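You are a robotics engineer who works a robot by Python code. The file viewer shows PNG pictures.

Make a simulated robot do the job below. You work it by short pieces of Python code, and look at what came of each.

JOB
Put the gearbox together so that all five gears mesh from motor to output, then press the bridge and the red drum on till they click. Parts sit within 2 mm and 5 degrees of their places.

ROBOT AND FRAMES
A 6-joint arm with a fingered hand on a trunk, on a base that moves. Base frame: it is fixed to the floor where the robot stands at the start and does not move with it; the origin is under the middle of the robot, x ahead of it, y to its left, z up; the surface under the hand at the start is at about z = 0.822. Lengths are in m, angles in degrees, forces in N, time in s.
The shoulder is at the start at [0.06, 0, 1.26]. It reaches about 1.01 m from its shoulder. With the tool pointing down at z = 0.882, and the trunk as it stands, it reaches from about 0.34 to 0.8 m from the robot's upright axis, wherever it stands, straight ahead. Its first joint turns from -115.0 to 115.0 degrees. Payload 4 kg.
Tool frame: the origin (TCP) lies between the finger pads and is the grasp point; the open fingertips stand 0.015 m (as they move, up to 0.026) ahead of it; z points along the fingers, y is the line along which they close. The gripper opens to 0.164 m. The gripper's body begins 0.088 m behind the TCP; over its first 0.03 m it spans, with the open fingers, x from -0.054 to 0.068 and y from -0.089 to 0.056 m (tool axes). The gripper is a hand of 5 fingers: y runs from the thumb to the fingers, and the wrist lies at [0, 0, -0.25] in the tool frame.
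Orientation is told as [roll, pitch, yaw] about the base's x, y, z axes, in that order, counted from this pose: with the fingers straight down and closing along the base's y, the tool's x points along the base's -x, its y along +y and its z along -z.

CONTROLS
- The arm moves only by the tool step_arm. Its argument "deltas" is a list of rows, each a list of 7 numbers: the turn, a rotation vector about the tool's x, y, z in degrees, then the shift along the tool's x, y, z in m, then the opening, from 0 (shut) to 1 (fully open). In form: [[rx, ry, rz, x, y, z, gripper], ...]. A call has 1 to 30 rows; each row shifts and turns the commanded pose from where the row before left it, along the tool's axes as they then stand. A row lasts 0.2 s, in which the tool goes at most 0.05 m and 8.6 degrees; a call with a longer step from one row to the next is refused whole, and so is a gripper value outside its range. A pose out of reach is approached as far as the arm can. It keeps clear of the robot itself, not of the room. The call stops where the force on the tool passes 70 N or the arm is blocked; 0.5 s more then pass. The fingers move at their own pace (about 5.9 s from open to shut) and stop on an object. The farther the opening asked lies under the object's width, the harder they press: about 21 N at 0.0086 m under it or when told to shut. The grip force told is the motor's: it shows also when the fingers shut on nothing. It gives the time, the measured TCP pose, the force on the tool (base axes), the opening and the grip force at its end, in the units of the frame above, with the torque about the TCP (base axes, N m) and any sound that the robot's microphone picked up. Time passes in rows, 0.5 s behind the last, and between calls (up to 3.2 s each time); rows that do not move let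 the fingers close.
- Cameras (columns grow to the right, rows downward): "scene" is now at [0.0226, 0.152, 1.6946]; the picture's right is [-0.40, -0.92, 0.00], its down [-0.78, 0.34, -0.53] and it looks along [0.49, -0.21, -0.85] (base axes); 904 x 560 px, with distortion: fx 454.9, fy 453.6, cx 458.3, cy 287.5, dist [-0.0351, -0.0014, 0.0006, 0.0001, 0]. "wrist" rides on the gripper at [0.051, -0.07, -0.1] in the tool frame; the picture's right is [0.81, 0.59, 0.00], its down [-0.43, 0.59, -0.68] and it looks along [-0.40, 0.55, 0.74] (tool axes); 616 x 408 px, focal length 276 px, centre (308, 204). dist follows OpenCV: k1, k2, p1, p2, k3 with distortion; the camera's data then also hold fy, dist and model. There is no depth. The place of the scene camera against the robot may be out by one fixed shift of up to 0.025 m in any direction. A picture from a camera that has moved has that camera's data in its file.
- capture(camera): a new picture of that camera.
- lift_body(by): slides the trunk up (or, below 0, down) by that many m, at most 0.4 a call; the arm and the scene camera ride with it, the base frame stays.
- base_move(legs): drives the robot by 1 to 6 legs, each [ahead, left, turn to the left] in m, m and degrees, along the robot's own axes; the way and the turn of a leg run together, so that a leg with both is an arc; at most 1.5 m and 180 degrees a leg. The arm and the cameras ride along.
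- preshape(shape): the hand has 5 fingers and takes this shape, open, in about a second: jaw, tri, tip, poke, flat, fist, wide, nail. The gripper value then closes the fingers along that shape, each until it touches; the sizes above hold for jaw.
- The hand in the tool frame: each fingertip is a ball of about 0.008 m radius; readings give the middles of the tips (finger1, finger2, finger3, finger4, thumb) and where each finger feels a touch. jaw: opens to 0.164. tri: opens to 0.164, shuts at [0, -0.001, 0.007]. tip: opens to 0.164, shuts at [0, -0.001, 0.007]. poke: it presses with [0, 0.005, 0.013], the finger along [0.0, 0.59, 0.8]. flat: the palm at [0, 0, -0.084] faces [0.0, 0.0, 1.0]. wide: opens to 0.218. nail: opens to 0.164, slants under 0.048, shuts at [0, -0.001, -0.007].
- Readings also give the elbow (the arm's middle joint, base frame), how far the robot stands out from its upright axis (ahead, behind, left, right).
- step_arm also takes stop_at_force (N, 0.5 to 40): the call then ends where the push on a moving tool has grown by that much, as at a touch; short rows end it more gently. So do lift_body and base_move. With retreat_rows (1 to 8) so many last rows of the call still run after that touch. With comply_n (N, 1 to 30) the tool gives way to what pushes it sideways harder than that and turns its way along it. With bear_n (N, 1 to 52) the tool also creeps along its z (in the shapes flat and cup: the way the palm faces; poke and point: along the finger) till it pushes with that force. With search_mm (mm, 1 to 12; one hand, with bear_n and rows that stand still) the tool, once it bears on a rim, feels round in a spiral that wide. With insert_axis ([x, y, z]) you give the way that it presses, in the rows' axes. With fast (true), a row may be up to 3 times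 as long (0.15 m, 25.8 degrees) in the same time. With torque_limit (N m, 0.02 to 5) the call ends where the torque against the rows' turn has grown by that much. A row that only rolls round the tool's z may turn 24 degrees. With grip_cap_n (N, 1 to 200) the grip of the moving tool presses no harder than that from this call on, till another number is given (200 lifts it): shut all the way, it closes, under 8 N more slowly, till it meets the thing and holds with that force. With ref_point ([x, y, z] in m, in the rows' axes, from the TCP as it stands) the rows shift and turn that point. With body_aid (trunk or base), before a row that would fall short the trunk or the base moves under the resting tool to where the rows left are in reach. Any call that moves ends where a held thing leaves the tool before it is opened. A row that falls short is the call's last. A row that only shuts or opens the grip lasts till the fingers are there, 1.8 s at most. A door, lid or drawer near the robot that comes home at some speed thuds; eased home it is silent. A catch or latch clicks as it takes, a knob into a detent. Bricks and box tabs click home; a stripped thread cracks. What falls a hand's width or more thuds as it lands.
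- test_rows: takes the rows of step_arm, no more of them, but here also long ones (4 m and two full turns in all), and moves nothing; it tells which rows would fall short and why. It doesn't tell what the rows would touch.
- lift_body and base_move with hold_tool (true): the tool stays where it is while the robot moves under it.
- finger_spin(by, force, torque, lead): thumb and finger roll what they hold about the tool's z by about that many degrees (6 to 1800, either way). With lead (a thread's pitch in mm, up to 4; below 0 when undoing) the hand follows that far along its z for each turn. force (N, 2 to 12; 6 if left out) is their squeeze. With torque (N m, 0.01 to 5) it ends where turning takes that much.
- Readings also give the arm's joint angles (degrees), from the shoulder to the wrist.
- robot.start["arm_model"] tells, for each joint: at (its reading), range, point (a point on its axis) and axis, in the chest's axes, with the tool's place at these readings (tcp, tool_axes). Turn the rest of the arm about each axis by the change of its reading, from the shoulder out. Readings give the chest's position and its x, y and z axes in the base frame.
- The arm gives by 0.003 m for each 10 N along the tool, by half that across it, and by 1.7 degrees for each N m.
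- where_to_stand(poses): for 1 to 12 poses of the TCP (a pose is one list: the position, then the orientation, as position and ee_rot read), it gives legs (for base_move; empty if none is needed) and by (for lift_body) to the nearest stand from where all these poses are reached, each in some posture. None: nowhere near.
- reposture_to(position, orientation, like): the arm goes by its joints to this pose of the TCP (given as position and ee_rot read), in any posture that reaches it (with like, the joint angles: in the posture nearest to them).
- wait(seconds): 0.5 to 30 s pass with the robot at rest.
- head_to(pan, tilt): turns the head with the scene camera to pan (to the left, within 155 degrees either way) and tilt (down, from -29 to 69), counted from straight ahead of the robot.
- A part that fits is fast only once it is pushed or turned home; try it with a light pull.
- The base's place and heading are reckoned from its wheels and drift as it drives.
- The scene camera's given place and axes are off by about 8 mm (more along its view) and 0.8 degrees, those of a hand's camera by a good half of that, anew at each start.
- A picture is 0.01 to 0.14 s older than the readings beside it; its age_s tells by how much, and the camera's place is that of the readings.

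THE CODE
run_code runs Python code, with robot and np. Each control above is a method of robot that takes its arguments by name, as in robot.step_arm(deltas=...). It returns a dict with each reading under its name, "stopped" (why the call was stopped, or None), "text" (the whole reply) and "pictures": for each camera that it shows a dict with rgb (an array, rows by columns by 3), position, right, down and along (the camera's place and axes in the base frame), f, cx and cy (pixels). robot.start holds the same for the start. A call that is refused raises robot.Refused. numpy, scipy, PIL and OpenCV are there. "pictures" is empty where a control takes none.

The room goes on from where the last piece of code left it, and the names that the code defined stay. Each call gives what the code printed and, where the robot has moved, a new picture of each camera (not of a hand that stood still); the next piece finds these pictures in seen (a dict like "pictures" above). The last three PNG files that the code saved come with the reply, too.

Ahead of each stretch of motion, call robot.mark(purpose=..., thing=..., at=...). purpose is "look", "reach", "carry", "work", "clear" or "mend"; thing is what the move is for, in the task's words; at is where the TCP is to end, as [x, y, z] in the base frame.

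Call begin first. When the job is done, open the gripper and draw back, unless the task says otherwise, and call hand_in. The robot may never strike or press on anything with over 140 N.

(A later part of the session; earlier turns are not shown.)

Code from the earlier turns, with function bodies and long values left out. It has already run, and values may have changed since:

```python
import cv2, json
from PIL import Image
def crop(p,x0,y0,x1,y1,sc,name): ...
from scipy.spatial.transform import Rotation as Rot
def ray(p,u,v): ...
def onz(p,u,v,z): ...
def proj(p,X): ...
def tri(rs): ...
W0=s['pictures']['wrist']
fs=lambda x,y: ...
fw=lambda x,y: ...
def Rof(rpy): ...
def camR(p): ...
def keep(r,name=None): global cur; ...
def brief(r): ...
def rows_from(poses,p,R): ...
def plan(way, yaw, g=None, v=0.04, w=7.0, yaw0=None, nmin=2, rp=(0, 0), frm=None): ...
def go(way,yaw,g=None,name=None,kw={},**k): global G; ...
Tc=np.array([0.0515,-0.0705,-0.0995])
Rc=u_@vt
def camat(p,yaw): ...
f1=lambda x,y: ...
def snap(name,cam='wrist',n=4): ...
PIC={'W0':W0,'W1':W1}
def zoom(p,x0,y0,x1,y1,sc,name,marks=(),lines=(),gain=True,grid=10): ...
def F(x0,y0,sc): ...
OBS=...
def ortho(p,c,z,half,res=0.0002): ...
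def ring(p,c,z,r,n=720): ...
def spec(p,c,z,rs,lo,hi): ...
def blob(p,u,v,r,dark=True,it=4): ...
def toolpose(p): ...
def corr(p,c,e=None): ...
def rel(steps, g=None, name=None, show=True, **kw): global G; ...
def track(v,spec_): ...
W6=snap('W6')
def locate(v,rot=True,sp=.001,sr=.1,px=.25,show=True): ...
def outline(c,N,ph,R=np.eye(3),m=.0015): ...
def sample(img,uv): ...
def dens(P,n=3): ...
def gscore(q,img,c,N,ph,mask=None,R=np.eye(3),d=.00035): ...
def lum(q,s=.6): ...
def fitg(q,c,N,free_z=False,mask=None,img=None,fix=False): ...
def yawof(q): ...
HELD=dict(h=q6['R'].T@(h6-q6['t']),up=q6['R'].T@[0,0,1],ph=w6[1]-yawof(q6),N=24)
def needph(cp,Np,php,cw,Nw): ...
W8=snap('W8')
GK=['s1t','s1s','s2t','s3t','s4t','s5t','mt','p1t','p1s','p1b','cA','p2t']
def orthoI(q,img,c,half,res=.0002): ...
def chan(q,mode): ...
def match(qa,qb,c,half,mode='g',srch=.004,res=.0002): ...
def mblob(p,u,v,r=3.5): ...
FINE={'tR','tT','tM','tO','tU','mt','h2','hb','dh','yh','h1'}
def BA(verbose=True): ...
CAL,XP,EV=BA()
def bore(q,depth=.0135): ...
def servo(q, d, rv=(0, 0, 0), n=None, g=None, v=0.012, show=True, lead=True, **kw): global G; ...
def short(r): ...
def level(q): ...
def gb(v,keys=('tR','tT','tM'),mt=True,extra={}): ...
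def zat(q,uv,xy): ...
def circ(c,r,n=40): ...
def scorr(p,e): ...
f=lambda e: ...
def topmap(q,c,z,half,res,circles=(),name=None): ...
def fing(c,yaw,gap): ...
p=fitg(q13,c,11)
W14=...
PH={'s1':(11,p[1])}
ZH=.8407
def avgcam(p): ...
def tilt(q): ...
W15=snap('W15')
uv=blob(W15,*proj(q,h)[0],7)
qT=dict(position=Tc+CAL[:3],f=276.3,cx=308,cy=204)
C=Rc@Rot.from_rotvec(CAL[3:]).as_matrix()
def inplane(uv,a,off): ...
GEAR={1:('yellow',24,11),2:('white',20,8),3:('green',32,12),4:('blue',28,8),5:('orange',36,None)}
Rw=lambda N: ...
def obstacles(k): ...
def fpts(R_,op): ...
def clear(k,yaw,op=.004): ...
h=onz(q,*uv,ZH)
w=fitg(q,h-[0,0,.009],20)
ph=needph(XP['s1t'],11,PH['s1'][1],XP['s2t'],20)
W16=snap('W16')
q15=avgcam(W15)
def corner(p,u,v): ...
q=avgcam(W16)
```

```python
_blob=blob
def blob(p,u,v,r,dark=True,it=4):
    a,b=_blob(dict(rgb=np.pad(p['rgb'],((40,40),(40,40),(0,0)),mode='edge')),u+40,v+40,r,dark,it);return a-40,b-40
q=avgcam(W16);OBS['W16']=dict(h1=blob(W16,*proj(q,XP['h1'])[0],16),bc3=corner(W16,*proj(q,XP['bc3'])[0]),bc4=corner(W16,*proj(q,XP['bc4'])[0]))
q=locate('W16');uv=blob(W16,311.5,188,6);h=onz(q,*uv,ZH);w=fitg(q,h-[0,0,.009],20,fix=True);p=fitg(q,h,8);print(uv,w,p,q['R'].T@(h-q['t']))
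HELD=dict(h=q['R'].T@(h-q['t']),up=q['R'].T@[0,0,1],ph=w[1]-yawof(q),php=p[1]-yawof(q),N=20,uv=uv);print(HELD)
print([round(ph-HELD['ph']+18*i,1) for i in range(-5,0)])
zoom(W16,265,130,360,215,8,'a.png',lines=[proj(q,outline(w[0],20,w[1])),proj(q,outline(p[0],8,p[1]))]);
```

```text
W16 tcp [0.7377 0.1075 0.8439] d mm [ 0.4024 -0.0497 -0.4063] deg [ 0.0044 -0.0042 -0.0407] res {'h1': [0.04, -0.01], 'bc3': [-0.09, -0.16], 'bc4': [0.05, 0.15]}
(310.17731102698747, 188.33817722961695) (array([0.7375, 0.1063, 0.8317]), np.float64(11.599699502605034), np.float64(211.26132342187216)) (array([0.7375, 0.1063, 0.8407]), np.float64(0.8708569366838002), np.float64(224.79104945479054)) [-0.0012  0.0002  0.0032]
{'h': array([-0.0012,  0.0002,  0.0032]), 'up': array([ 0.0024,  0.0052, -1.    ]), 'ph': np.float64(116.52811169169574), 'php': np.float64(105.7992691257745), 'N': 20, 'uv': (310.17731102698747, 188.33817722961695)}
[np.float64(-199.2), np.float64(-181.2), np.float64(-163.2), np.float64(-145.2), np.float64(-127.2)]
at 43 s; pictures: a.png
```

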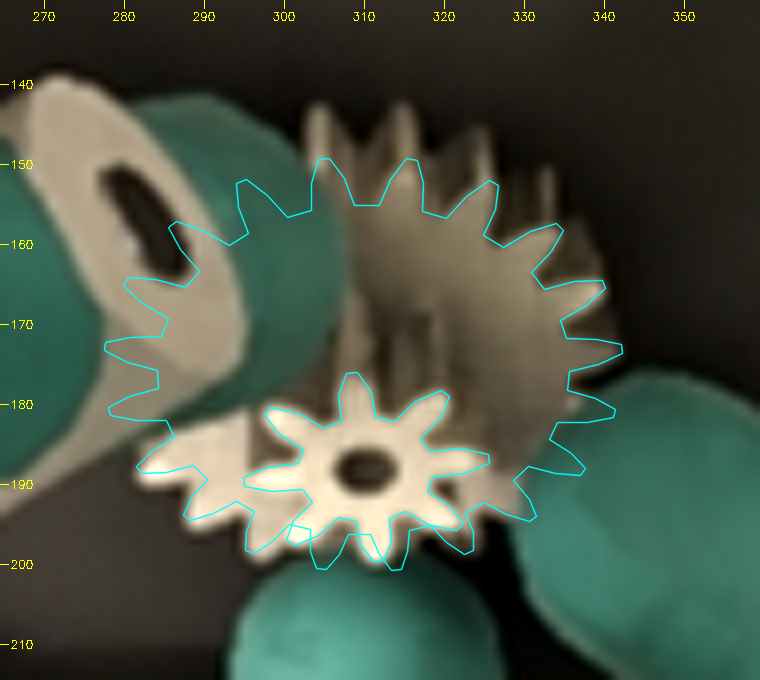

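```python
def bore(q,depth=.0155): return q['t']+q['R']@(HELD['h']-HELD['up']*depth)
def tcp_for(k,yaw,z):
    o=Rof([0,0,yaw])@HELD['h'];return [XP[f's{k}t'][0]-o[0],XP[f's{k}t'][1]-o[1],z]
T=tcp_for(2,-163.7,.93)
robot.mark(purpose='carry',thing='white gear',at=[T[0],T[1],.881])
r=rel([(0,0,.004),(0,0,.008),(0,0,.01)],show=False);short(r)
W17=snap('W17',n=1);print(blob(W17,*HELD['uv'],6))
if np.linalg.norm(np.array(blob(W17,*HELD['uv'],6))-HELD['uv'])<2:
    r=go([[0.73,0.10,0.955],[0.395,-0.225,0.955],T],-163.7,v=0.03)
    W18=snap('W18');q=avgcam(W18);print(blob(W18,*HELD['uv'],6))
    zoom(W18,220,20,440,230,5,'a.png',marks=proj(q,np.array([XP[k] for k in GK+['tR','tM','s2s'] if k in XP])));
```

```text
time: 44.2 | position: [0.7371, 0.1082, 0.864] | ee_rot: [0.2, 0.1, -104.8] | ft_force: [-1.2, 0.6, -0.3] | ft_torque: [0.0, -0.02, 0.0] | finger_gap: 0.0278 | finger_force: 9.9 | joint angles: [-9.0, 70.1, 0.0, 59.3, 0.1, 50.3, 23.8]
(310.63431864658855, 188.40639524075104)
time: 49.7
position: [0.3889, -0.2345, 0.9296]
ee_rot: [-0.2, -0.3, -163.8]
ft_force: [0.2, 0.8, -0.4]
ft_torque: [0.0, 0.01, 0.02]
finger_gap: 0.0276
finger_force: 10.1
shape: tri
fingertips: [[0.0898, -0.0292, 0.004], [0.0105, 0.0147, 0.0051], [-0.0111, 0.0137, 0.0047], [-0.0884, -0.0285, 0.0046], [-0.0005, -0.0158, 0.0032]]
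touch: [-, [0.0089, 0.0139, 0.0125], [-0.0087, 0.012, 0.0127], -, [-0.0003, -0.0171, 0.012]]
joint angles: [35.5, 31.3, 0.0, 126.7, -0.1, 22.3, 38.5]
joints allow a turn about the tool's z of: [130.0, -210.0]
(310.6739192671056, 188.5679931291153)
at 50 s; pictures: scene, wrist, a.png
```

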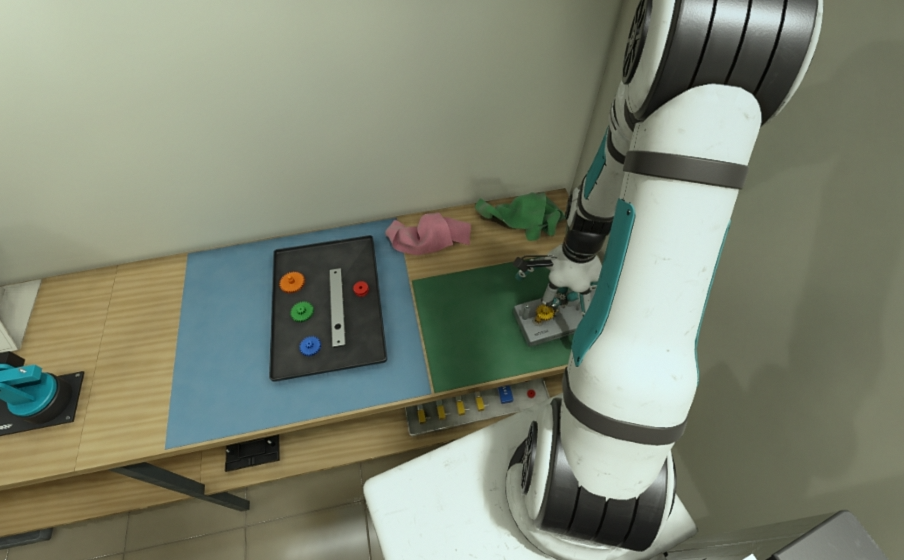

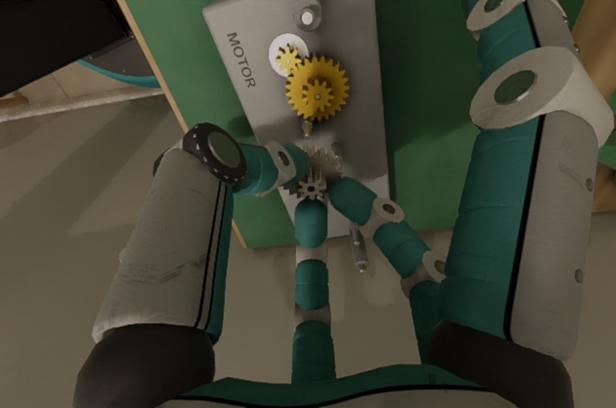

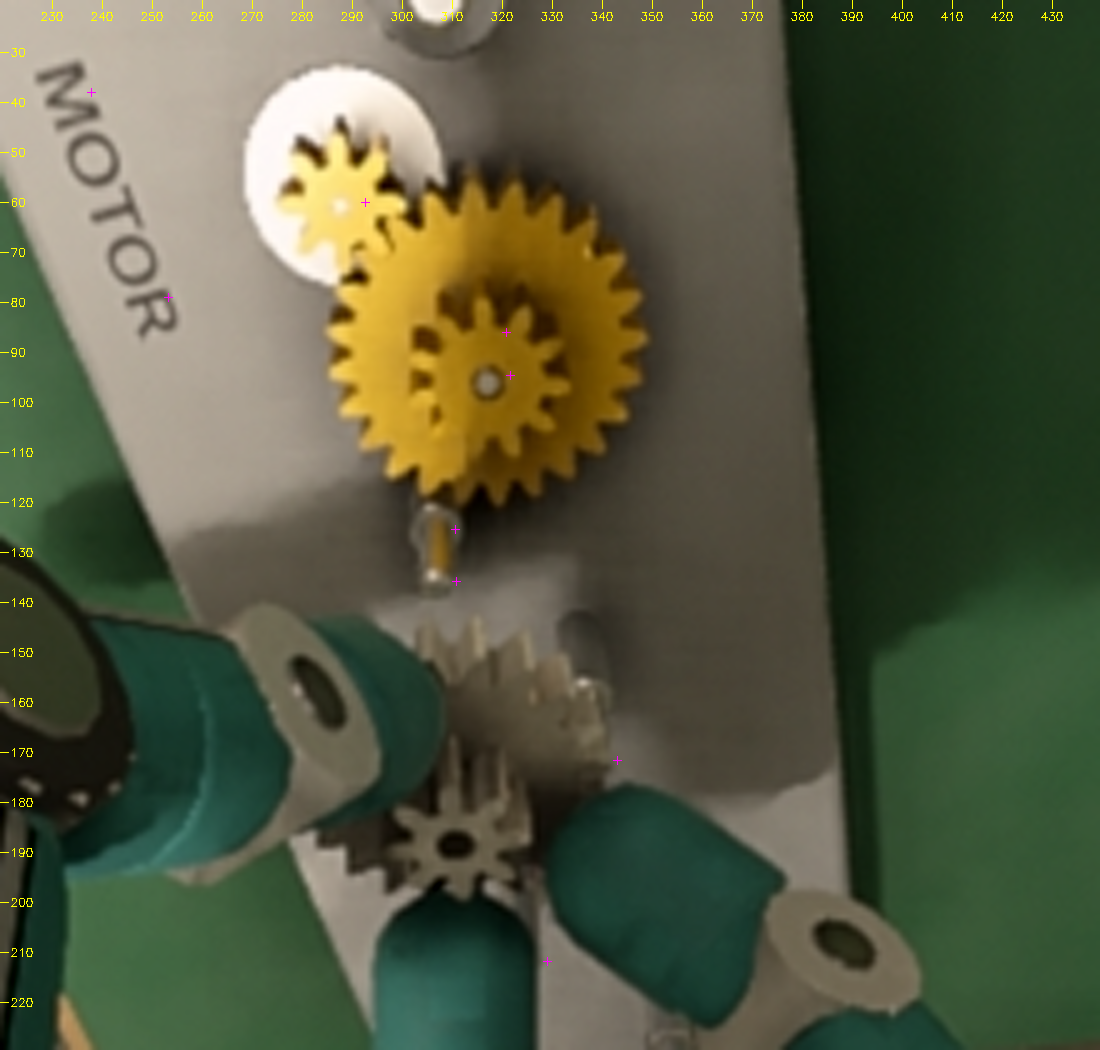

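```python
a=F(220,20,5)
OBS['W18']={}
q=avgcam(W18)
for k in('tR','tT','tM'):
    uv,sc=match(corr(W8,CAL,EV['W8']),q,XP[k],.005,srch=.006);print(k,sc);OBS['W18'][k]=uv
OBS['W18'].update(mt=mblob(W18,*a(340,206),3.5))
q=locate('W18',sp=.003)
p=fitg(q,np.r_[XP['s1t'][:2],.870],11);print(p,proj(q,p[0]),a(488,383))
Image.fromarray(np.hstack([zoom(W18,285,0,330,45,12,None,marks=proj(q,np.array([XP['p1t'],XP['p1s']]))),zoom(W18,290,85+10,335,140,12,None,marks=proj(q,np.array([XP['s2t'],XP['s2s']]))),zoom(W18,340,232,385,277,12,None,marks=proj(q,np.array([XP['p2t'],XP['p2s']])))])).save('a.png')
```

```text
tR 0.9834535121917725
tT 0.9869234561920166
tM 0.9846794009208679
W18 tcp [ 0.3917 -0.2352  0.9294] d mm [ 2.7435 -0.581  -0.0642] deg [-0.0057 -0.0014  0.0049] res {'tR': [0.0, 0.08], 'tT': [0.02, 0.01], 'tM': [0.02, -0.02], 'mt': [-0.02, -0.06]}
(array([ 0.4022, -0.2155,  0.87  ]), np.float64(10.928812466667358), np.float64(149.66650802159262)) [[317.2546  96.1503]] (317.2, 96.2)
at 50 s; pictures: a.png
```

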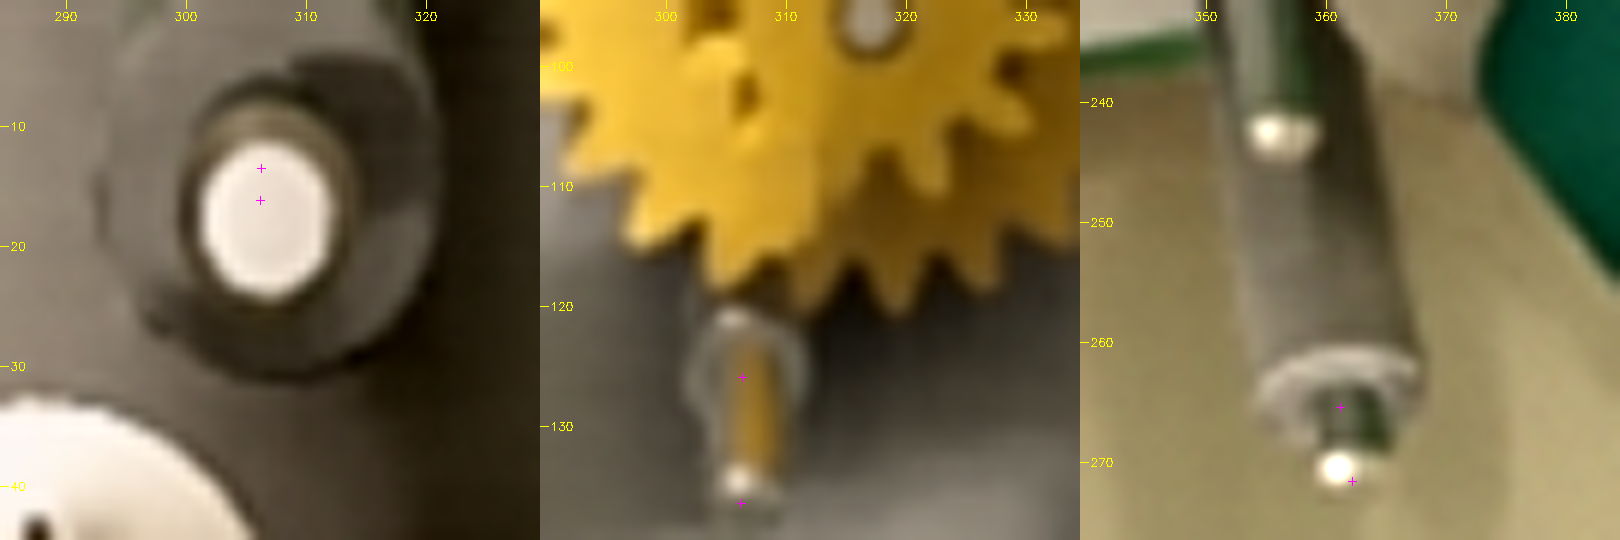

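```python
a=F(285,0,12);b=F(290-45,95,12);c_=F(340-90,232,12)
OBS['W18'].update(p1t=a(266,217),p1s=a(270,178),s2t=b(745,497),s2s=b(747,378),p2s=c_(1340,400),p2t=c_(1352,474),s5t=c_(1282,136),g1=tuple(proj(q,p[0])[0]))
e=F(230,100,6);OBS['W12'].update(p1t=e(1140,541),p1s=e(1110,472),s3t=e(199,617),s5t=e(105,915),s5s=e(127,792),p1b=e(950,146))
e=F(235,185,14);OBS['W10'].update(s5t=e(231,659),s5s=e(275,416))
q13=locate('W13',show=False);p13=fitg(q13,np.r_[XP['s1t'][:2],.870],11);e=F(255,105,8);OBS['W13'].update(g1=tuple(proj(q13,p13[0])[0]),s2t=e(65,793),s2s=e(84,648))
XP['g1']=p[0];FINE.add('g1');FINE.add('wh')
OBS['W14']=dict(wh=blob(W14,308.3,156.1,5.5),bc3=corner(W14,322,50),bc4=corner(W14,372,9))
OBS['W15']=dict(wh=blob(W15,312.3,189.5,7),h1=blob(W15,347,19,16),bc3=corner(W15,333,66),bc4=corner(W15,394,15))
OBS['W0']['h1']=blob(W0,*fw(407,597),3.2);OBS['W0'].pop('wh');OBS['W2'].pop('cB')
for v in('W11',):OBS.pop(v)
CAL0=CAL.copy();CAL,XP,EV=BA()
v=np.array([XP[k][:2] for k in['mt','g1','s2t','s3t','s4t','s5t']]);print(np.linalg.norm(np.diff(v,axis=0),axis=1)*1e3,np.linalg.norm(XP['p1t']-XP['p2t']),np.linalg.norm(XP['h1']-XP['h2']))
for v in EV:print(v,EV[v][:3]*1e3,np.degrees(EV[v][3:]))
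```

```text
cal mm [-3.271  -0.1356 -1.9789] +- [0.4761 0.6198 0.8293] deg [-0.2097  0.3194  0.0167] +- [0.1005 0.1346 0.1553] rms 19.624320160339945
bc1 [0.5139 0.198  0.8326]; bc2 [0.5199 0.2238 0.8326]; bc3 [0.7087 0.1535 0.8324]; bc4 [0.7143 0.1785 0.8327]; dh [0.6346 0.1266 0.8395]; g1 [ 0.4019 -0.2156  0.87  ]; h1 [0.7025 0.1682 0.8338]; h2 [0.5259 0.2091 0.8326]; hb [0.5618 0.2011 0.8326]; md [ 0.3916 -0.194   0.8512]; mt [ 0.3916 -0.194   0.8621]; p1b [ 0.411  -0.1725  0.8519]; p1s [ 0.411  -0.1725  0.8952]; p1t [ 0.411  -0.1725  0.9014]; p2b [ 0.3946 -0.3532  0.8519]; p2s [ 0.3946 -0.3532  0.8952]; p2t [ 0.3946 -0.3532  0.9014]; s1b [ 0.4016 -0.2156  0.8519]; s1s [ 0.4016 -0.2156  0.8548]; s1t [ 0.4016 -0.2156  0.8686]; s2b [ 0.3884 -0.2347  0.8519]; s2s [ 0.3884 -0.2347  0.8625]; s2t [ 0.3884 -0.2347  0.876 ]; s3b [ 0.4012 -0.2616  0.8519]; s3s [ 0.4012 -0.2616  0.8701]; s3t [ 0.4012 -0.2616  0.8834]; s4b [ 0.384  -0.2864  0.8519]; s4s [ 0.384  -0.2864  0.8771]; s4t [ 0.384  -0.2864  0.8907]; s5b [ 0.399  -0.3154  0.8518]; s5s [ 0.3991 -0.3154  0.8838]; s5t [ 0.399  -0.3154  0.8977]; tM [ 0.3651 -0.1754  0.8519]; tO [ 0.3505 -0.3206  0.8519]; tR [ 0.3631 -0.1984  0.852 ]; tT [ 0.3646 -0.1876  0.852 ]; tU [ 0.3492 -0.3401  0.8519]; wh [0.7368 0.1091 0.8416]; yh [0.5302 0.1454 0.8408]; 
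[23.9158 23.4152 29.7535 30.2053 32.695 ] 0.18142864153323554 0.1812907585453349
W2 [-0.3152 -0.3628 -0.5721] [-0.0113  0.0014  0.0451]
W1 [ 0.0064 -0.4672 -0.0437] [0.0029 0.0045 0.0048]
W3 [-0.0092 -1.5228  0.3076] [-0.0052 -0.0071 -0.053 ]
W0 [ 0.245  -1.4016 -0.5462] [-0.0339  0.007  -0.0405]
W4 [-0.6078  0.4559 -0.3232] [0.0007 0.0006 0.0101]
W5 [ 0.3046 -0.8563  0.1282] [-0.0015  0.0021 -0.0038]
W6 [-0.6958 -0.2843 -0.1138] [-0.0067 -0.0058  0.0134]
W8 [-0.095   0.7511 -0.5825] [ 0.0092 -0.0014 -0.0044]
W9 [0.1259 0.8963 1.385 ] [ 0.0045  0.0022 -0.002 ]
W10 [ 0.1739 -0.2388  2.4331] [-0.0192 -0.0079 -0.021 ]
W12 [-0.1272 -0.4832 -0.142 ] [-0.0321 -0.0208 -0.0337]
W13 [ 0.896  -1.3639  0.4518] [0.0014 0.0001 0.0019]
W16 [ 0.3388  0.922  -0.2086] [ 0.0001 -0.0006 -0.0054]
W18 [ 2.2064 -0.6436  0.0001] [-0.0189 -0.0058  0.0074]
W14 [ 0.9364  0.3186 -0.5202] [ 0.0009 -0.0023  0.0007]
W15 [-0.0192  1.5717 -0.5433] [-0.0009  0.0005  0.0071]
at 50 s; pictures: none, as the robot has not moved
```

```python
for v in('W10','W12'):
    for b_ in 'ts':OBS[v]['s4'+b_]=OBS[v].pop('s5'+b_)
CAL,XP,EV=BA()
v=np.array([XP[k][:2] for k in['mt','g1','s2t','s3t','s4t','s5t']]);print(np.linalg.norm(np.diff(v,axis=0),axis=1)*1e3,np.linalg.norm(XP['p1t']-XP['p2t']),np.linalg.norm(XP['h1']-XP['h2']))
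for v in EV:
    q=corr(PIC[v],CAL,EV[v]);rr={k:(proj(q,XP[k])[0]-OBS[v][k]).round(1).tolist() for k in OBS[v] if np.linalg.norm(proj(q,XP[k])[0]-OBS[v][k])>.6}
    print(v,EV[v][:3]*1e3,rr)
q=locate('W6');h=onz(q,*blob(W6,311.5,187.5,6),XP['yh'][2]);print('yellow in tool at pick',q['R'].T@(h-q['t']))
q=locate('W12',show=False);z=zat(q,proj(q,fitg(q,XP['g1'],11)[0])[0],XP['g1'])[0];print('at place',q['R'].T@(np.r_[XP['g1'][:2],z]-q['t']),z)
q=locate('W16');h=onz(q,*HELD['uv'],XP['wh'][2]);print('white',q['R'].T@(h-q['t']))
```

```text
cal mm [-1.7784 -1.6692 -2.6317] +- [0.4432 0.6103 0.7725] deg [-0.5607  0.1834  0.3404] +- [0.1023 0.125  0.1331] rms 11.554895775560938
bc1 [0.5133 0.1994 0.8344]; bc2 [0.5194 0.2251 0.8344]; bc3 [0.7063 0.1552 0.8401]; bc4 [0.7127 0.1789 0.8368]; dh [0.6336 0.1275 0.8416]; g1 [ 0.4015 -0.2148  0.8699]; h1 [0.7013 0.1689 0.8371]; h2 [0.5252 0.2105 0.8344]; hb [0.5611 0.2023 0.8344]; md [ 0.3913 -0.1931  0.8512]; mt [ 0.3913 -0.1931  0.862 ]; p1b [ 0.4108 -0.1714  0.8516]; p1s [ 0.4108 -0.1714  0.8952]; p1t [ 0.4108 -0.1714  0.9015]; p2b [ 0.3934 -0.3538  0.8516]; p2s [ 0.3934 -0.3538  0.8952]; p2t [ 0.3934 -0.3538  0.9015]; s1b [ 0.4012 -0.2148  0.8516]; s1s [ 0.4011 -0.2148  0.8554]; s1t [ 0.4011 -0.2148  0.8688]; s2b [ 0.388  -0.2343  0.8516]; s2s [ 0.388  -0.2343  0.8615]; s2t [ 0.388  -0.2343  0.875 ]; s3b [ 0.4017 -0.2615  0.8516]; s3s [ 0.4017 -0.2615  0.8674]; s3t [ 0.4017 -0.2615  0.8812]; s4b [ 0.3848 -0.2855  0.8516]; s4s [ 0.3849 -0.2855  0.8731]; s4t [ 0.3849 -0.2855  0.8877]; s5b [ 0.3989 -0.3186  0.8516]; s5s [ 0.3989 -0.3186  0.8791]; s5t [ 0.3989 -0.3186  0.8947]; tM [ 0.3648 -0.1742  0.8517]; tO [ 0.3493 -0.3204  0.8517]; tR [ 0.3626 -0.1974  0.8518]; tT [ 0.3642 -0.1865  0.8517]; tU [ 0.3479 -0.34    0.8517]; wh [0.7346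 0.1107 0.8453]; yh [0.5293 0.1469 0.8424]; 
[24.0128 23.7095 30.5211 29.3389 35.9282] 0.18322410436480105 0.18096911535822516
W2 [-0.7719 -0.3717 -0.2624] {'s4t': [2.3, -0.6], 's4s': [2.2, -0.1], 's4b': [1.3, 2.7], 's5t': [0.1, -1.1], 's5s': [0.1, -2.3], 's5b': [-2.1, 3.0], 's3b': [0.3, 1.7], 's2t': [-1.0, -0.1], 's2s': [-0.7, 0.2], 'md': [-0.8, 0.1]}
W1 [ 0.1621 -0.306  -0.9941] {'s4t': [2.4, -1.6], 's4s': [2.9, -2.3], 's4b': [1.2, 0.5], 's3t': [1.4, -0.5], 's3s': [1.5, -1.1], 's1s': [0.0, 0.9], 'p1t': [0.5, 1.1], 'p1s': [0.7, 0.6]}
W3 [ 0.0378 -0.8795  0.4219] {}
W0 [-0.4803 -0.3566 -0.5175] {'bc1': [0.1, 0.7]}
W4 [-0.2376  0.9493 -0.1252] {}
W5 [ 0.7157 -0.3615  0.3545] {}
W6 [-0.2774  0.2098  0.082 ] {}
W8 [-0.1893  0.9441 -0.7123] {'s1b': [-0.1, -0.6]}
W9 [0.2196 1.0216 1.1012] {}
W10 [-1.8563  0.9104 10.2386] {'tR': [1.7, -0.7], 'tM': [-1.6, 0.8], 's4t': [-38.2, 1.2], 's4s': [-35.8, 1.7]}
W12 [-0.279  -0.2938  0.1758] {'mt': [0.1, -0.7], 'p1t': [-2.0, -0.3], 'p1s': [-1.8, 0.1], 's3t': [-10.6, 42.7], 'p1b': [0.2, -1.3], 's4t': [-48.0, 8.4], 's4s': [-44.5, 8.1]}
W13 [ 1.1933 -1.3099 -0.2447] {'s2t': [-0.0, -1.7], 's2s': [0.4, -1.0]}
W16 [ 0.1747  0.1255 -0.1387] {}
W18 [ 1.337  -0.4525 -0.313 ] {'s5t': [1.5, -5.3]}
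W14 [ 0.419  -0.3627 -0.2558] {}
W15 [-0.2788  0.8049  0.1695] {}
W6 tcp [0.531  0.1453 0.8441] d mm [-0.2818  0.2104  0.0838] deg [-0.0068 -0.0082  0.0155] res {'h2': [0.01, -0.03], 'hb': [-0.04, 0.03], 'dh': [0.04, 0.02]}
yellow in tool at pick [ 0.0007 -0.0009  0.0018]
at place [0.0014 0.0028 0.009 ] 0.8706257147684884
W16 tcp [0.7375 0.1076 0.8441] d mm [ 0.1918  0.1175 -0.2795] deg [ 0.0015 -0.0053 -0.0213] res {'h1': [0.01, 0.02], 'bc3': [-0.05, -0.1], 'bc4': [0.04, 0.07]}
white [ 0.0013 -0.0029 -0.0012]
at 50 s; pictures: none, as the robot has not moved
```

```python
for v in('W10','W12'):
    for b_ in 'ts':OBS[v]['s5'+b_]=OBS[v].pop('s4'+b_)
OBS['W12']['s4t']=OBS['W12'].pop('s3t')
CAL,XP,EV=BA(False);CAL,XP,EV=BA()
def report():
    v=np.array([XP[k][:2] for k in['mt','g1','s2t','s3t','s4t','s5t']]);print(np.linalg.norm(np.diff(v,axis=0),axis=1)*1e3,np.linalg.norm(XP['p1t']-XP['p2t']),np.linalg.norm(XP['h1']-XP['h2']))
    for v in EV:
        q=corr(PIC[v],CAL,EV[v]);rr={k:(proj(q,XP[k])[0]-OBS[v][k]).round(1).tolist() for k in OBS[v] if np.linalg.norm(proj(q,XP[k])[0]-OBS[v][k])>.6}
        print(v,(EV[v][:3]*1e3).round(1),rr,end='; ')
    print()
report()
q=locate('W6');h=onz(q,*blob(W6,311.5,187.5,6),XP['yh'][2]);print('yellow in tool at pick',q['R'].T@(h-q['t']))
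q=locate('W12',show=False);z=zat(q,proj(q,fitg(q,XP['g1'],11)[0])[0],XP['g1'])[0];print('at place',q['R'].T@(np.r_[XP['g1'][:2],z]-q['t']),z)
q=locate('W16');h=onz(q,*HELD['uv'],XP['wh'][2]);print('white',q['R'].T@(h-q['t']))
```

```text
cal mm [-2.1069 -1.4745 -2.421 ] +- [0.4312 0.5865 0.7546] deg [-0.5134  0.217   0.4217] +- [0.102  0.1238 0.1337] rms 17.248016329645914
cal mm [-2.107  -1.4742 -2.4202] +- [0.4312 0.5865 0.7546] deg [-0.5136  0.2169  0.4217] +- [0.102  0.1238 0.1337] rms 17.246153644209482
bc1 [0.5134 0.1993 0.8344]; bc2 [0.5196 0.225  0.8344]; bc3 [0.7065 0.1549 0.8398]; bc4 [0.7128 0.1787 0.8365]; dh [0.6337 0.1273 0.8414]; g1 [ 0.401  -0.2145  0.8706]; h1 [0.7015 0.1686 0.8367]; h2 [0.5254 0.2103 0.8344]; hb [0.5613 0.2021 0.8344]; md [ 0.3909 -0.1928  0.8521]; mt [ 0.3909 -0.1928  0.8628]; p1b [ 0.4103 -0.1713  0.8525]; p1s [ 0.4103 -0.1713  0.8958]; p1t [ 0.4103 -0.1713  0.9021]; p2b [ 0.3928 -0.3526  0.8525]; p2s [ 0.3928 -0.3526  0.8958]; p2t [ 0.3928 -0.3526  0.9021]; s1b [ 0.4    -0.2141  0.8525]; s1s [ 0.4    -0.2141  0.8583]; s1t [ 0.4    -0.2141  0.8721]; s2b [ 0.3876 -0.2337  0.8525]; s2s [ 0.3876 -0.2338  0.8624]; s2t [ 0.3876 -0.2337  0.8758]; s3b [ 0.4024 -0.2615  0.8525]; s3s [ 0.4024 -0.2616  0.866 ]; s3t [ 0.4024 -0.2616  0.8788]; s4b [ 0.3889 -0.2888  0.8525]; s4s [ 0.3889 -0.2888  0.861 ]; s4t [ 0.3889 -0.2888  0.8753]; s5b [ 0.4095 -0.2796  0.8525]; s5s [ 0.4096 -0.2796  0.8555]; s5t [ 0.4096 -0.2796  0.8717]; tM [ 0.3646 -0.174   0.8526]; tO [ 0.349  -0.3194  0.8526]; tR [ 0.3624 -0.1971  0.8526]; tT [ 0.364  -0.1862  0.8526]; tU [ 0.3476 -0.3389  0.8526]; wh [0.7347 0.1104 0.845 ]; yh [0.5294 0.1468 0.8422]; 
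[23.8792 23.5409 31.5236 30.4028 22.6103] 0.18215140802707694 0.18096179914221927
W2 [-1.   0.1 -0.2] {'s4t': [0.2, -1.9], 's4b': [-1.8, 10.4], 's5t': [61.9, -19.9], 's5s': [58.1, -19.3], 's5b': [50.2, 2.9], 's3t': [-1.0, -0.7], 's3b': [-0.1, 3.5], 's2t': [-0.8, -0.2], 's2s': [-0.6, 0.2], 's1t': [1.4, 0.3], 's1s': [1.5, 0.5], 's1b': [0.9, -1.4], 'md': [-0.8, 0.1]}; W1 [-0.  -0.5 -0.9] {'s4t': [7.6, -5.5], 's4s': [7.5, -5.4], 's4b': [2.1, 5.4], 's3t': [2.5, -1.5], 's3s': [2.4, -1.3], 's1t': [-0.9, 1.3], 's1s': [-0.4, 1.3], 'p1t': [0.4, 1.0], 'p1s': [0.7, 0.5]}; W3 [ 0.  -0.9  0.4] {}; W0 [-0.3 -0.5 -0.5] {'bc1': [0.0, 0.7]}; W4 [-0.2  1.  -0.1] {}; W5 [ 0.7 -0.3  0.4] {}; W6 [-0.3  0.3  0.1] {}; W8 [-0.5  1.1 -0.6] {'s1t': [-0.4, 1.0], 's1s': [-0.3, 0.7], 's1b': [-0.3, -1.6]}; W9 [0.  1.2 1.3] {}; W10 [-0.  -0.   2.1] {'s5t': [-1.1, 2.4], 's5s': [-0.8, 2.2]}; W12 [-0.2 -0.2 -0.3] {'p1t': [-0.8, -0.2], 'p1s': [-0.9, 0.3], 'p1b': [0.1, -0.8], 's5t': [-0.9, 0.7], 's5s': [-0.7, 1.3], 's4t': [-55.5, 47.3]}; W13 [ 1.  -1.1  0.1] {'s2t': [-0.1, -1.5], 's2s': [0.3, -0.8]}; W16 [ 0.1  0.1 -0.1] {}; W18 [ 0.8 -0.2 -0.2] {'s5t': [0.7, -65.8]}; W14 [ 0.4 -0.4 -0.2] {}; W15 [-0.3  0.8  0.2] {}; 
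W6 tcp [0.531  0.1454 0.8441] d mm [-0.2646  0.264   0.0775] deg [-0.0064 -0.0079  0.0162] res {'h2': [0.01, -0.04], 'hb': [-0.04, 0.03], 'dh': [0.04, 0.01]}
yellow in tool at pick [ 0.0005 -0.0009  0.0019]
at place [ 0.0004 -0.0004  0.0025] 0.871956963950933
W16 tcp [0.7374 0.1076 0.8441] d mm [ 0.136   0.1343 -0.2786] deg [ 0.0015 -0.0052 -0.0209] res {'h1': [0.01, 0.02], 'bc3': [-0.05, -0.1], 'bc4': [0.04, 0.07]}
white [ 0.001  -0.0027 -0.0009]
at 50 s; pictures: none, as the robot has not moved
```

```python
for v in('W10','W12'):
    for b_ in 'ts':OBS[v]['s3'+b_]=OBS[v].pop('s5'+b_)
OBS['W12']['s2t']=OBS['W12'].pop('s4t')
CAL,XP,EV=BA(False);CAL,XP,EV=BA()
report()
q=locate('W6');h=onz(q,*blob(W6,311.5,187.5,6),XP['yh'][2]);print('yellow in tool at pick',q['R'].T@(h-q['t']))
q=locate('W12',show=False);z=zat(q,proj(q,fitg(q,XP['g1'],11)[0])[0],XP['g1'])[0];print('at place',q['R'].T@(np.r_[XP['g1'][:2],z]-q['t']),z)
q=locate('W16');h=onz(q,*HELD['uv'],XP['wh'][2]);print('white',q['R'].T@(h-q['t']))
```

```text
cal mm [-2.5032 -0.3577 -0.3925] +- [0.4546 0.6161 0.7601] deg [-0.348   0.3095  0.3866] +- [0.0977 0.1238 0.1332] rms 1.2053825303621661
cal mm [-2.7675 -0.3427 -2.036 ] +- [0.4063 0.5485 0.7212] deg [-0.24    0.1314  0.5333] +- [0.0931 0.1193 0.1307] rms 0.5637336711293236
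bc1 [0.514  0.1988 0.8338]; bc2 [0.5203 0.2245 0.8338]; bc3 [0.7073 0.1542 0.838 ]; bc4 [0.7137 0.1783 0.8349]; dh [0.6339 0.1266 0.8404]; g1 [ 0.4007 -0.2145  0.8713]; h1 [0.7023 0.1681 0.8346]; h2 [0.526  0.2098 0.8338]; hb [0.5618 0.2015 0.8338]; md [ 0.3908 -0.193   0.8529]; mt [ 0.3908 -0.193   0.8635]; p1b [ 0.41   -0.1719  0.8534]; p1s [ 0.41   -0.1719  0.8964]; p1t [ 0.41   -0.1719  0.9025]; p2b [ 0.3922 -0.3515  0.8534]; p2s [ 0.3922 -0.3515  0.8964]; p2t [ 0.3922 -0.3515  0.9025]; s1b [ 0.4005 -0.2146  0.8534]; s1s [ 0.4005 -0.2146  0.8559]; s1t [ 0.4005 -0.2146  0.8698]; s2b [ 0.3872 -0.2334  0.8534]; s2s [ 0.3872 -0.2334  0.8639]; s2t [ 0.3872 -0.2334  0.8777]; s3b [ 0.3994 -0.2605  0.8534]; s3s [ 0.3994 -0.2605  0.8718]; s3t [ 0.3994 -0.2605  0.8857]; s4b [ 0.3821 -0.2846  0.8534]; s4s [ 0.382  -0.2846  0.8797]; s4t [ 0.3821 -0.2846  0.8936]; s5b [ 0.3958 -0.3148  0.8534]; s5s [ 0.3958 -0.3148  0.8877]; s5t [ 0.3958 -0.3148  0.9016]; tM [ 0.3647 -0.1743  0.8535]; tO [ 0.3488 -0.3186  0.8535]; tR [ 0.3625 -0.1971  0.8535]; tT [ 0.3641 -0.1863  0.8535]; tU [ 0.3474 -0.3379  0.8535]; wh [0.7357 0.1092 0.843 ]; yh [0.5298 0.1464 0.8417]; 
[23.6914 23.2617 29.7426 29.728  33.1506] 0.18046114294658752 0.181146800483879
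W2 [-1.1  0.5 -0.1] {'md': [-0.8, 0.2]}; W1 [ 0.  -0.4  0.4] {}; W3 [ 0.1 -1.1  0.3] {}; W0 [-0.1 -0.4 -0.3] {'bc1': [0.0, 0.7]}; W4 [-0.3  1.  -0.1] {}; W5 [ 0.6 -0.3  0.4] {}; W6 [-0.4  0.2  0.1] {}; W8 [-0.5  0.9 -1. ] {}; W9 [-0.1  1.2  1.3] {}; W10 [ 0.4 -0.5 -0.3] {}; W12 [-0.1 -0.3 -0.9] {}; W13 [ 0.7 -1.   0.7] {}; W16 [ 0.   0.2 -0.2] {}; W18 [ 0.5 -0.1  0. ] {}; W14 [ 0.4 -0.4 -0.1] {}; W15 [-0.4  0.9  0. ] {}; 
W6 tcp [0.5309 0.1453 0.8442] d mm [-0.3647  0.2322  0.1009] deg [-0.01   -0.012   0.0251] res {'h2': [-0.0, -0.04], 'hb': [-0.04, 0.03], 'dh': [0.06, 0.02]}
yellow in tool at pick [ 0.0001 -0.0004  0.0025]
at place [ 0.0003 -0.0011  0.0017] 0.871793160118722
W16 tcp [0.7373 0.1077 0.844 ] d mm [ 0.0702  0.2052 -0.3788] deg [ 0.0007 -0.0056 -0.0216] res {'h1': [0.01, 0.02], 'bc3': [-0.05, -0.11], 'bc4': [0.04, 0.07]}
white [ 0.     -0.0014  0.001 ]
at 50 s; pictures: none, as the robot has not moved
```

```python
def toolcam():
    C=Rc@Rot.from_rotvec(CAL[3:]).as_matrix();return dict(position=Tc+CAL[:3],f=276.3,cx=308,cy=204,right=C[:,0],down=C[:,1],along=C[:,2])
def upd_held(p,z=None):
    HELD['uv']=blob(p,*HELD['uv'],6);HELD['h']=onz(toolcam(),*HELD['uv'],HELD['h'][2] if z is None else z);print('held',HELD['uv'],HELD['h'])
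upd_held(W18,.0016)
q=locate('W18');d=XP['s2t']+[0,0,.001]-bore(q);print(d,level(q),yawof(q))
p=fitg(q,XP['g1'],11);hw=q['t']+q['R']@HELD['h'];pw=fitg(q,hw,8);print(p,pw)
need=needph(XP['g1'],11,p[1],XP['s2t'],20);have=(pw[1]+45*round((HELD['php']+yawof(q)-pw[1])/45)+(8.57-41.85+45))%18;print(need,have,(HELD['ph']+yawof(q))%18)
```

```text
held (310.6739192671056, 188.5679931291153) [-0.0002 -0.0007  0.0016]
W18 tcp [ 0.3894 -0.2347  0.9295] d mm [ 0.4617 -0.0819  0.0152] deg [-0.1209  0.0013  0.0024] res {'tR': [0.08, 0.11], 'tT': [0.07, 0.08], 'tM': [0.06, 0.06], 'mt': [0.09, 0.03], 'p1t': [0.09, -0.42], 'p1s': [-0.22, -0.03], 's2t': [0.04, 0.63], 's2s': [-0.11, -0.09], 'p2s': [-0.01, -0.06], 'p2t': [0.07, 0.13], 's5t': [-0.3, -0.25], 'g1': [0.06, 0.09]}
[-0.0017  0.0006 -0.0336] [-0.2868 -0.5338  0.    ] -163.8029234963194
(array([ 0.4007, -0.2144,  0.8713]), np.float64(10.275090653530352), np.float64(149.55848952532284)) (array([ 0.389 , -0.2341,  0.9279]), np.float64(32.276402480723505), np.float64(118.08916406369174))
6.598429367464604 7.9964024807235035 6.725188195376333
at 50 s; pictures: none, as the robot has not moved
```

```python
d=XP['s2t']+[0,0,.003]-bore(q)
servo(q,d,level(q)*.8+[0,0,-.5])
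W19=snap('W19');upd_held(W19)
def gb2(v,keys,gears=()):
    q=gb(v,keys,mt=False) if keys else avgcam(PIC[v]);OBS.setdefault(v,{})
    for k in gears:
        p=fitg(q,XP[f'g{k}'],GEAR[k][2]);OBS[v][f'g{k}']=tuple(proj(q,p[0])[0]);PH[f's{k}']=(GEAR[k][2],p[1]);print('gear',k,p)
    return locate(v)
q=gb2('W19',('tR','tT','tM'),(1,));print(XP['s2t']-bore(q),level(q),yawof(q))
zoom(W19,220,40,440,250,5,'a.png',marks=proj(q,np.array([XP[k] for k in GK+['tR','tM'] if k in XP])));
```

```text
time: 51.0 | position: [0.3867, -0.234, 0.8991] | ee_rot: [0.1, 0.0, -164.2] | ft_force: [0.1, -0.7, -0.5] | ft_torque: [-0.02, -0.01, 0.06] | finger_gap: 0.0276 | finger_force: 9.8 | joint angles: [35.6, 35.9, 0.0, 126.2, 0.1, 17.7, 38.7]
held (310.74226419783764, 188.5959363738039) [-0.0002 -0.0006  0.0016]
W19 tcp [ 0.3873 -0.2338  0.8989] d mm [ 3.0449  0.6738 -0.3662] deg [ 0.0011 -0.0121 -0.0111] res {'tR': [0.05, 0.03], 'tT': [0.01, -0.01], 'tM': [-0.02, -0.04]}
gear 1 (array([ 0.4007, -0.2145,  0.8713]), np.float64(9.956280289820583), np.float64(131.0380000229513))
W19 tcp [ 0.3874 -0.2337  0.899 ] d mm [ 3.1123  0.7057 -0.2608] deg [ 0.003  -0.0028  0.0016] res {'tR': [0.02, 0.03], 'tT': [-0.01, -0.0], 'tM': [-0.02, -0.01], 'g1': [0.04, -0.04]}
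[ 0.0002 -0.0003 -0.0042] [-0.1698 -0.1702  0.    ] -164.30829412755438
at 51 s; pictures: scene, wrist, a.png
```

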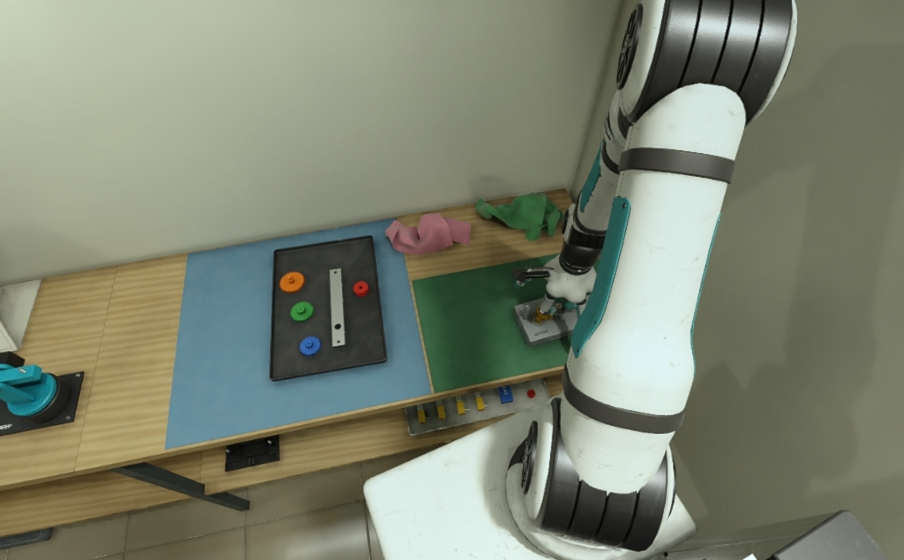

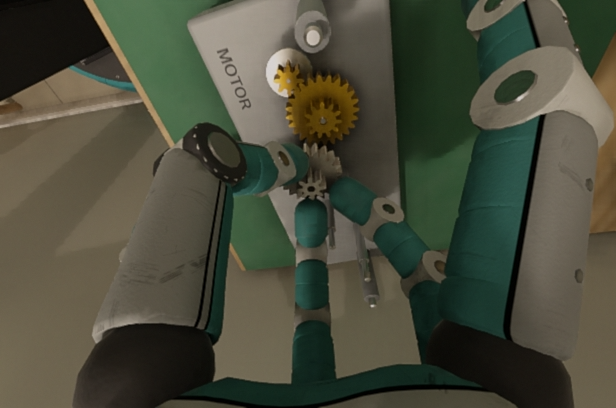

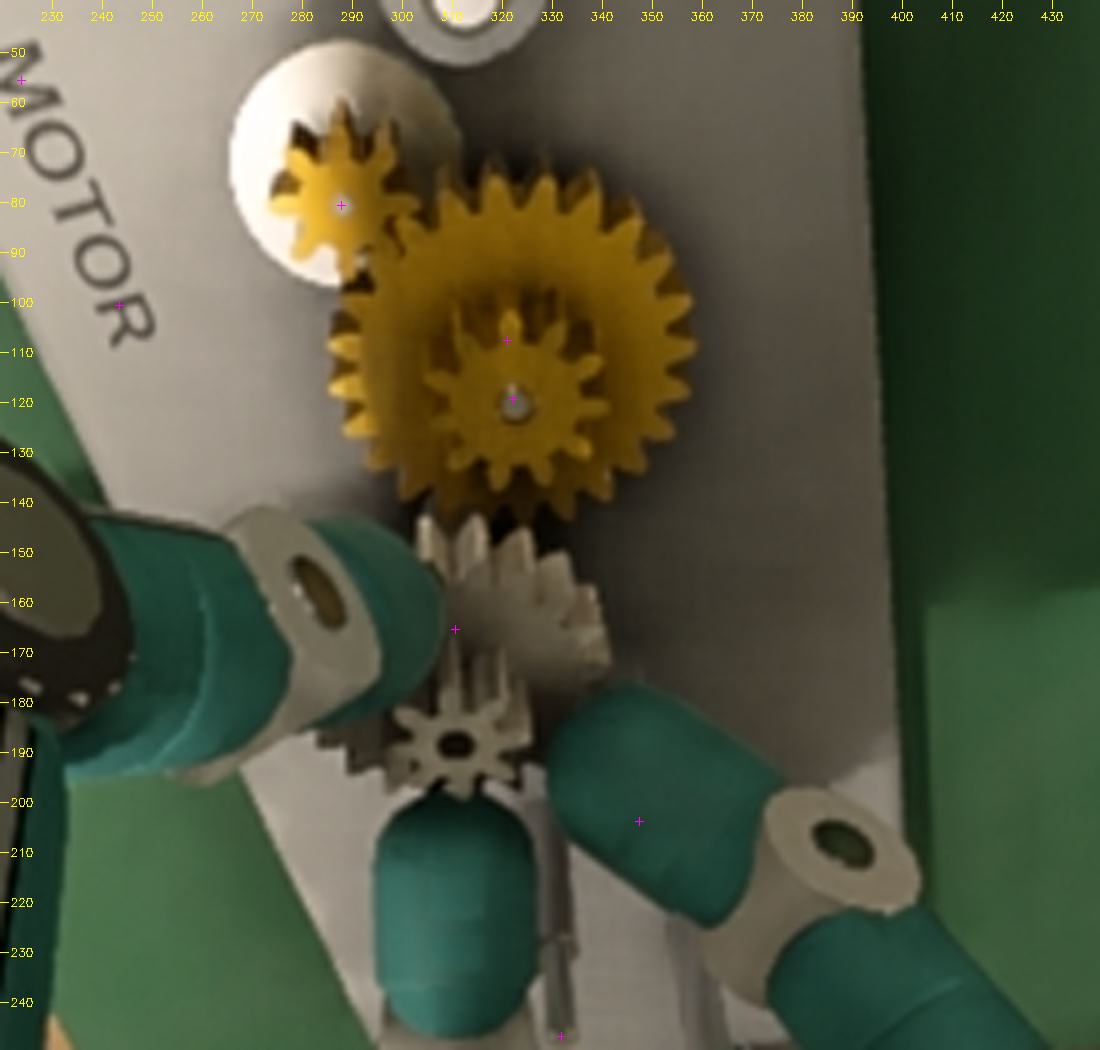

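```python
r=rel([(.0001,-.00015,-.0015)]*2+[(0,0,-.001)]*19,stop_at_force=6,show=False);short(r)
W20=snap('W20');q=gb2('W20',('tR','tT','tM'),(1,));print('top above seat',(q['t']+q['R']@HELD['h'])-(np.r_[XP['s2t'][:2],XP['g1'][2]+.008]),level(q),yawof(q))
zoom(W20,250,100,390,240,7,'a.png');
```

```text
time: 55.3 | position: [0.3882, -0.2337, 0.8811] | ee_rot: [0.1, 0.0, -164.2] | ft_force: [-0.3, -1.3, 0.6] | ft_torque: [-0.01, -0.01, -0.03] | finger_gap: 0.0275 | finger_force: 10.1 | joint angles: [35.5, 38.8, 0.0, 125.2, 0.0, 15.9, 38.9] | stopped in row 19: the force on the tool changed by as much as was asked; the commanded pose now lies on the row's line, as far along as the tool got
W20 tcp [ 0.3881 -0.2339  0.882 ] d mm [ 1.1737 -1.0266 -0.3274] deg [-0.0058 -0.006  -0.0034] res {'tR': [0.01, -0.01], 'tT': [0.0, -0.03], 'tM': [0.02, 0.04]}
gear 1 (array([ 0.4008, -0.2146,  0.8713]), np.float64(10.076963191288597), np.float64(98.9465910858855))
W20 tcp [ 0.3881 -0.2339  0.8818] d mm [ 1.0953 -1.0687 -0.5432] deg [-0.0098 -0.0027  0.0048] res {'tR': [0.03, 0.04], 'tT': [0.01, -0.01], 'tM': [0.01, 0.01], 'g1': [-0.02, -0.04]}
top above seat [0.0005 0.     0.0008] [-0.3061 -0.1915  0.    ] -164.34700411766843
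at 55 s; pictures: scene, wrist, a.png
```

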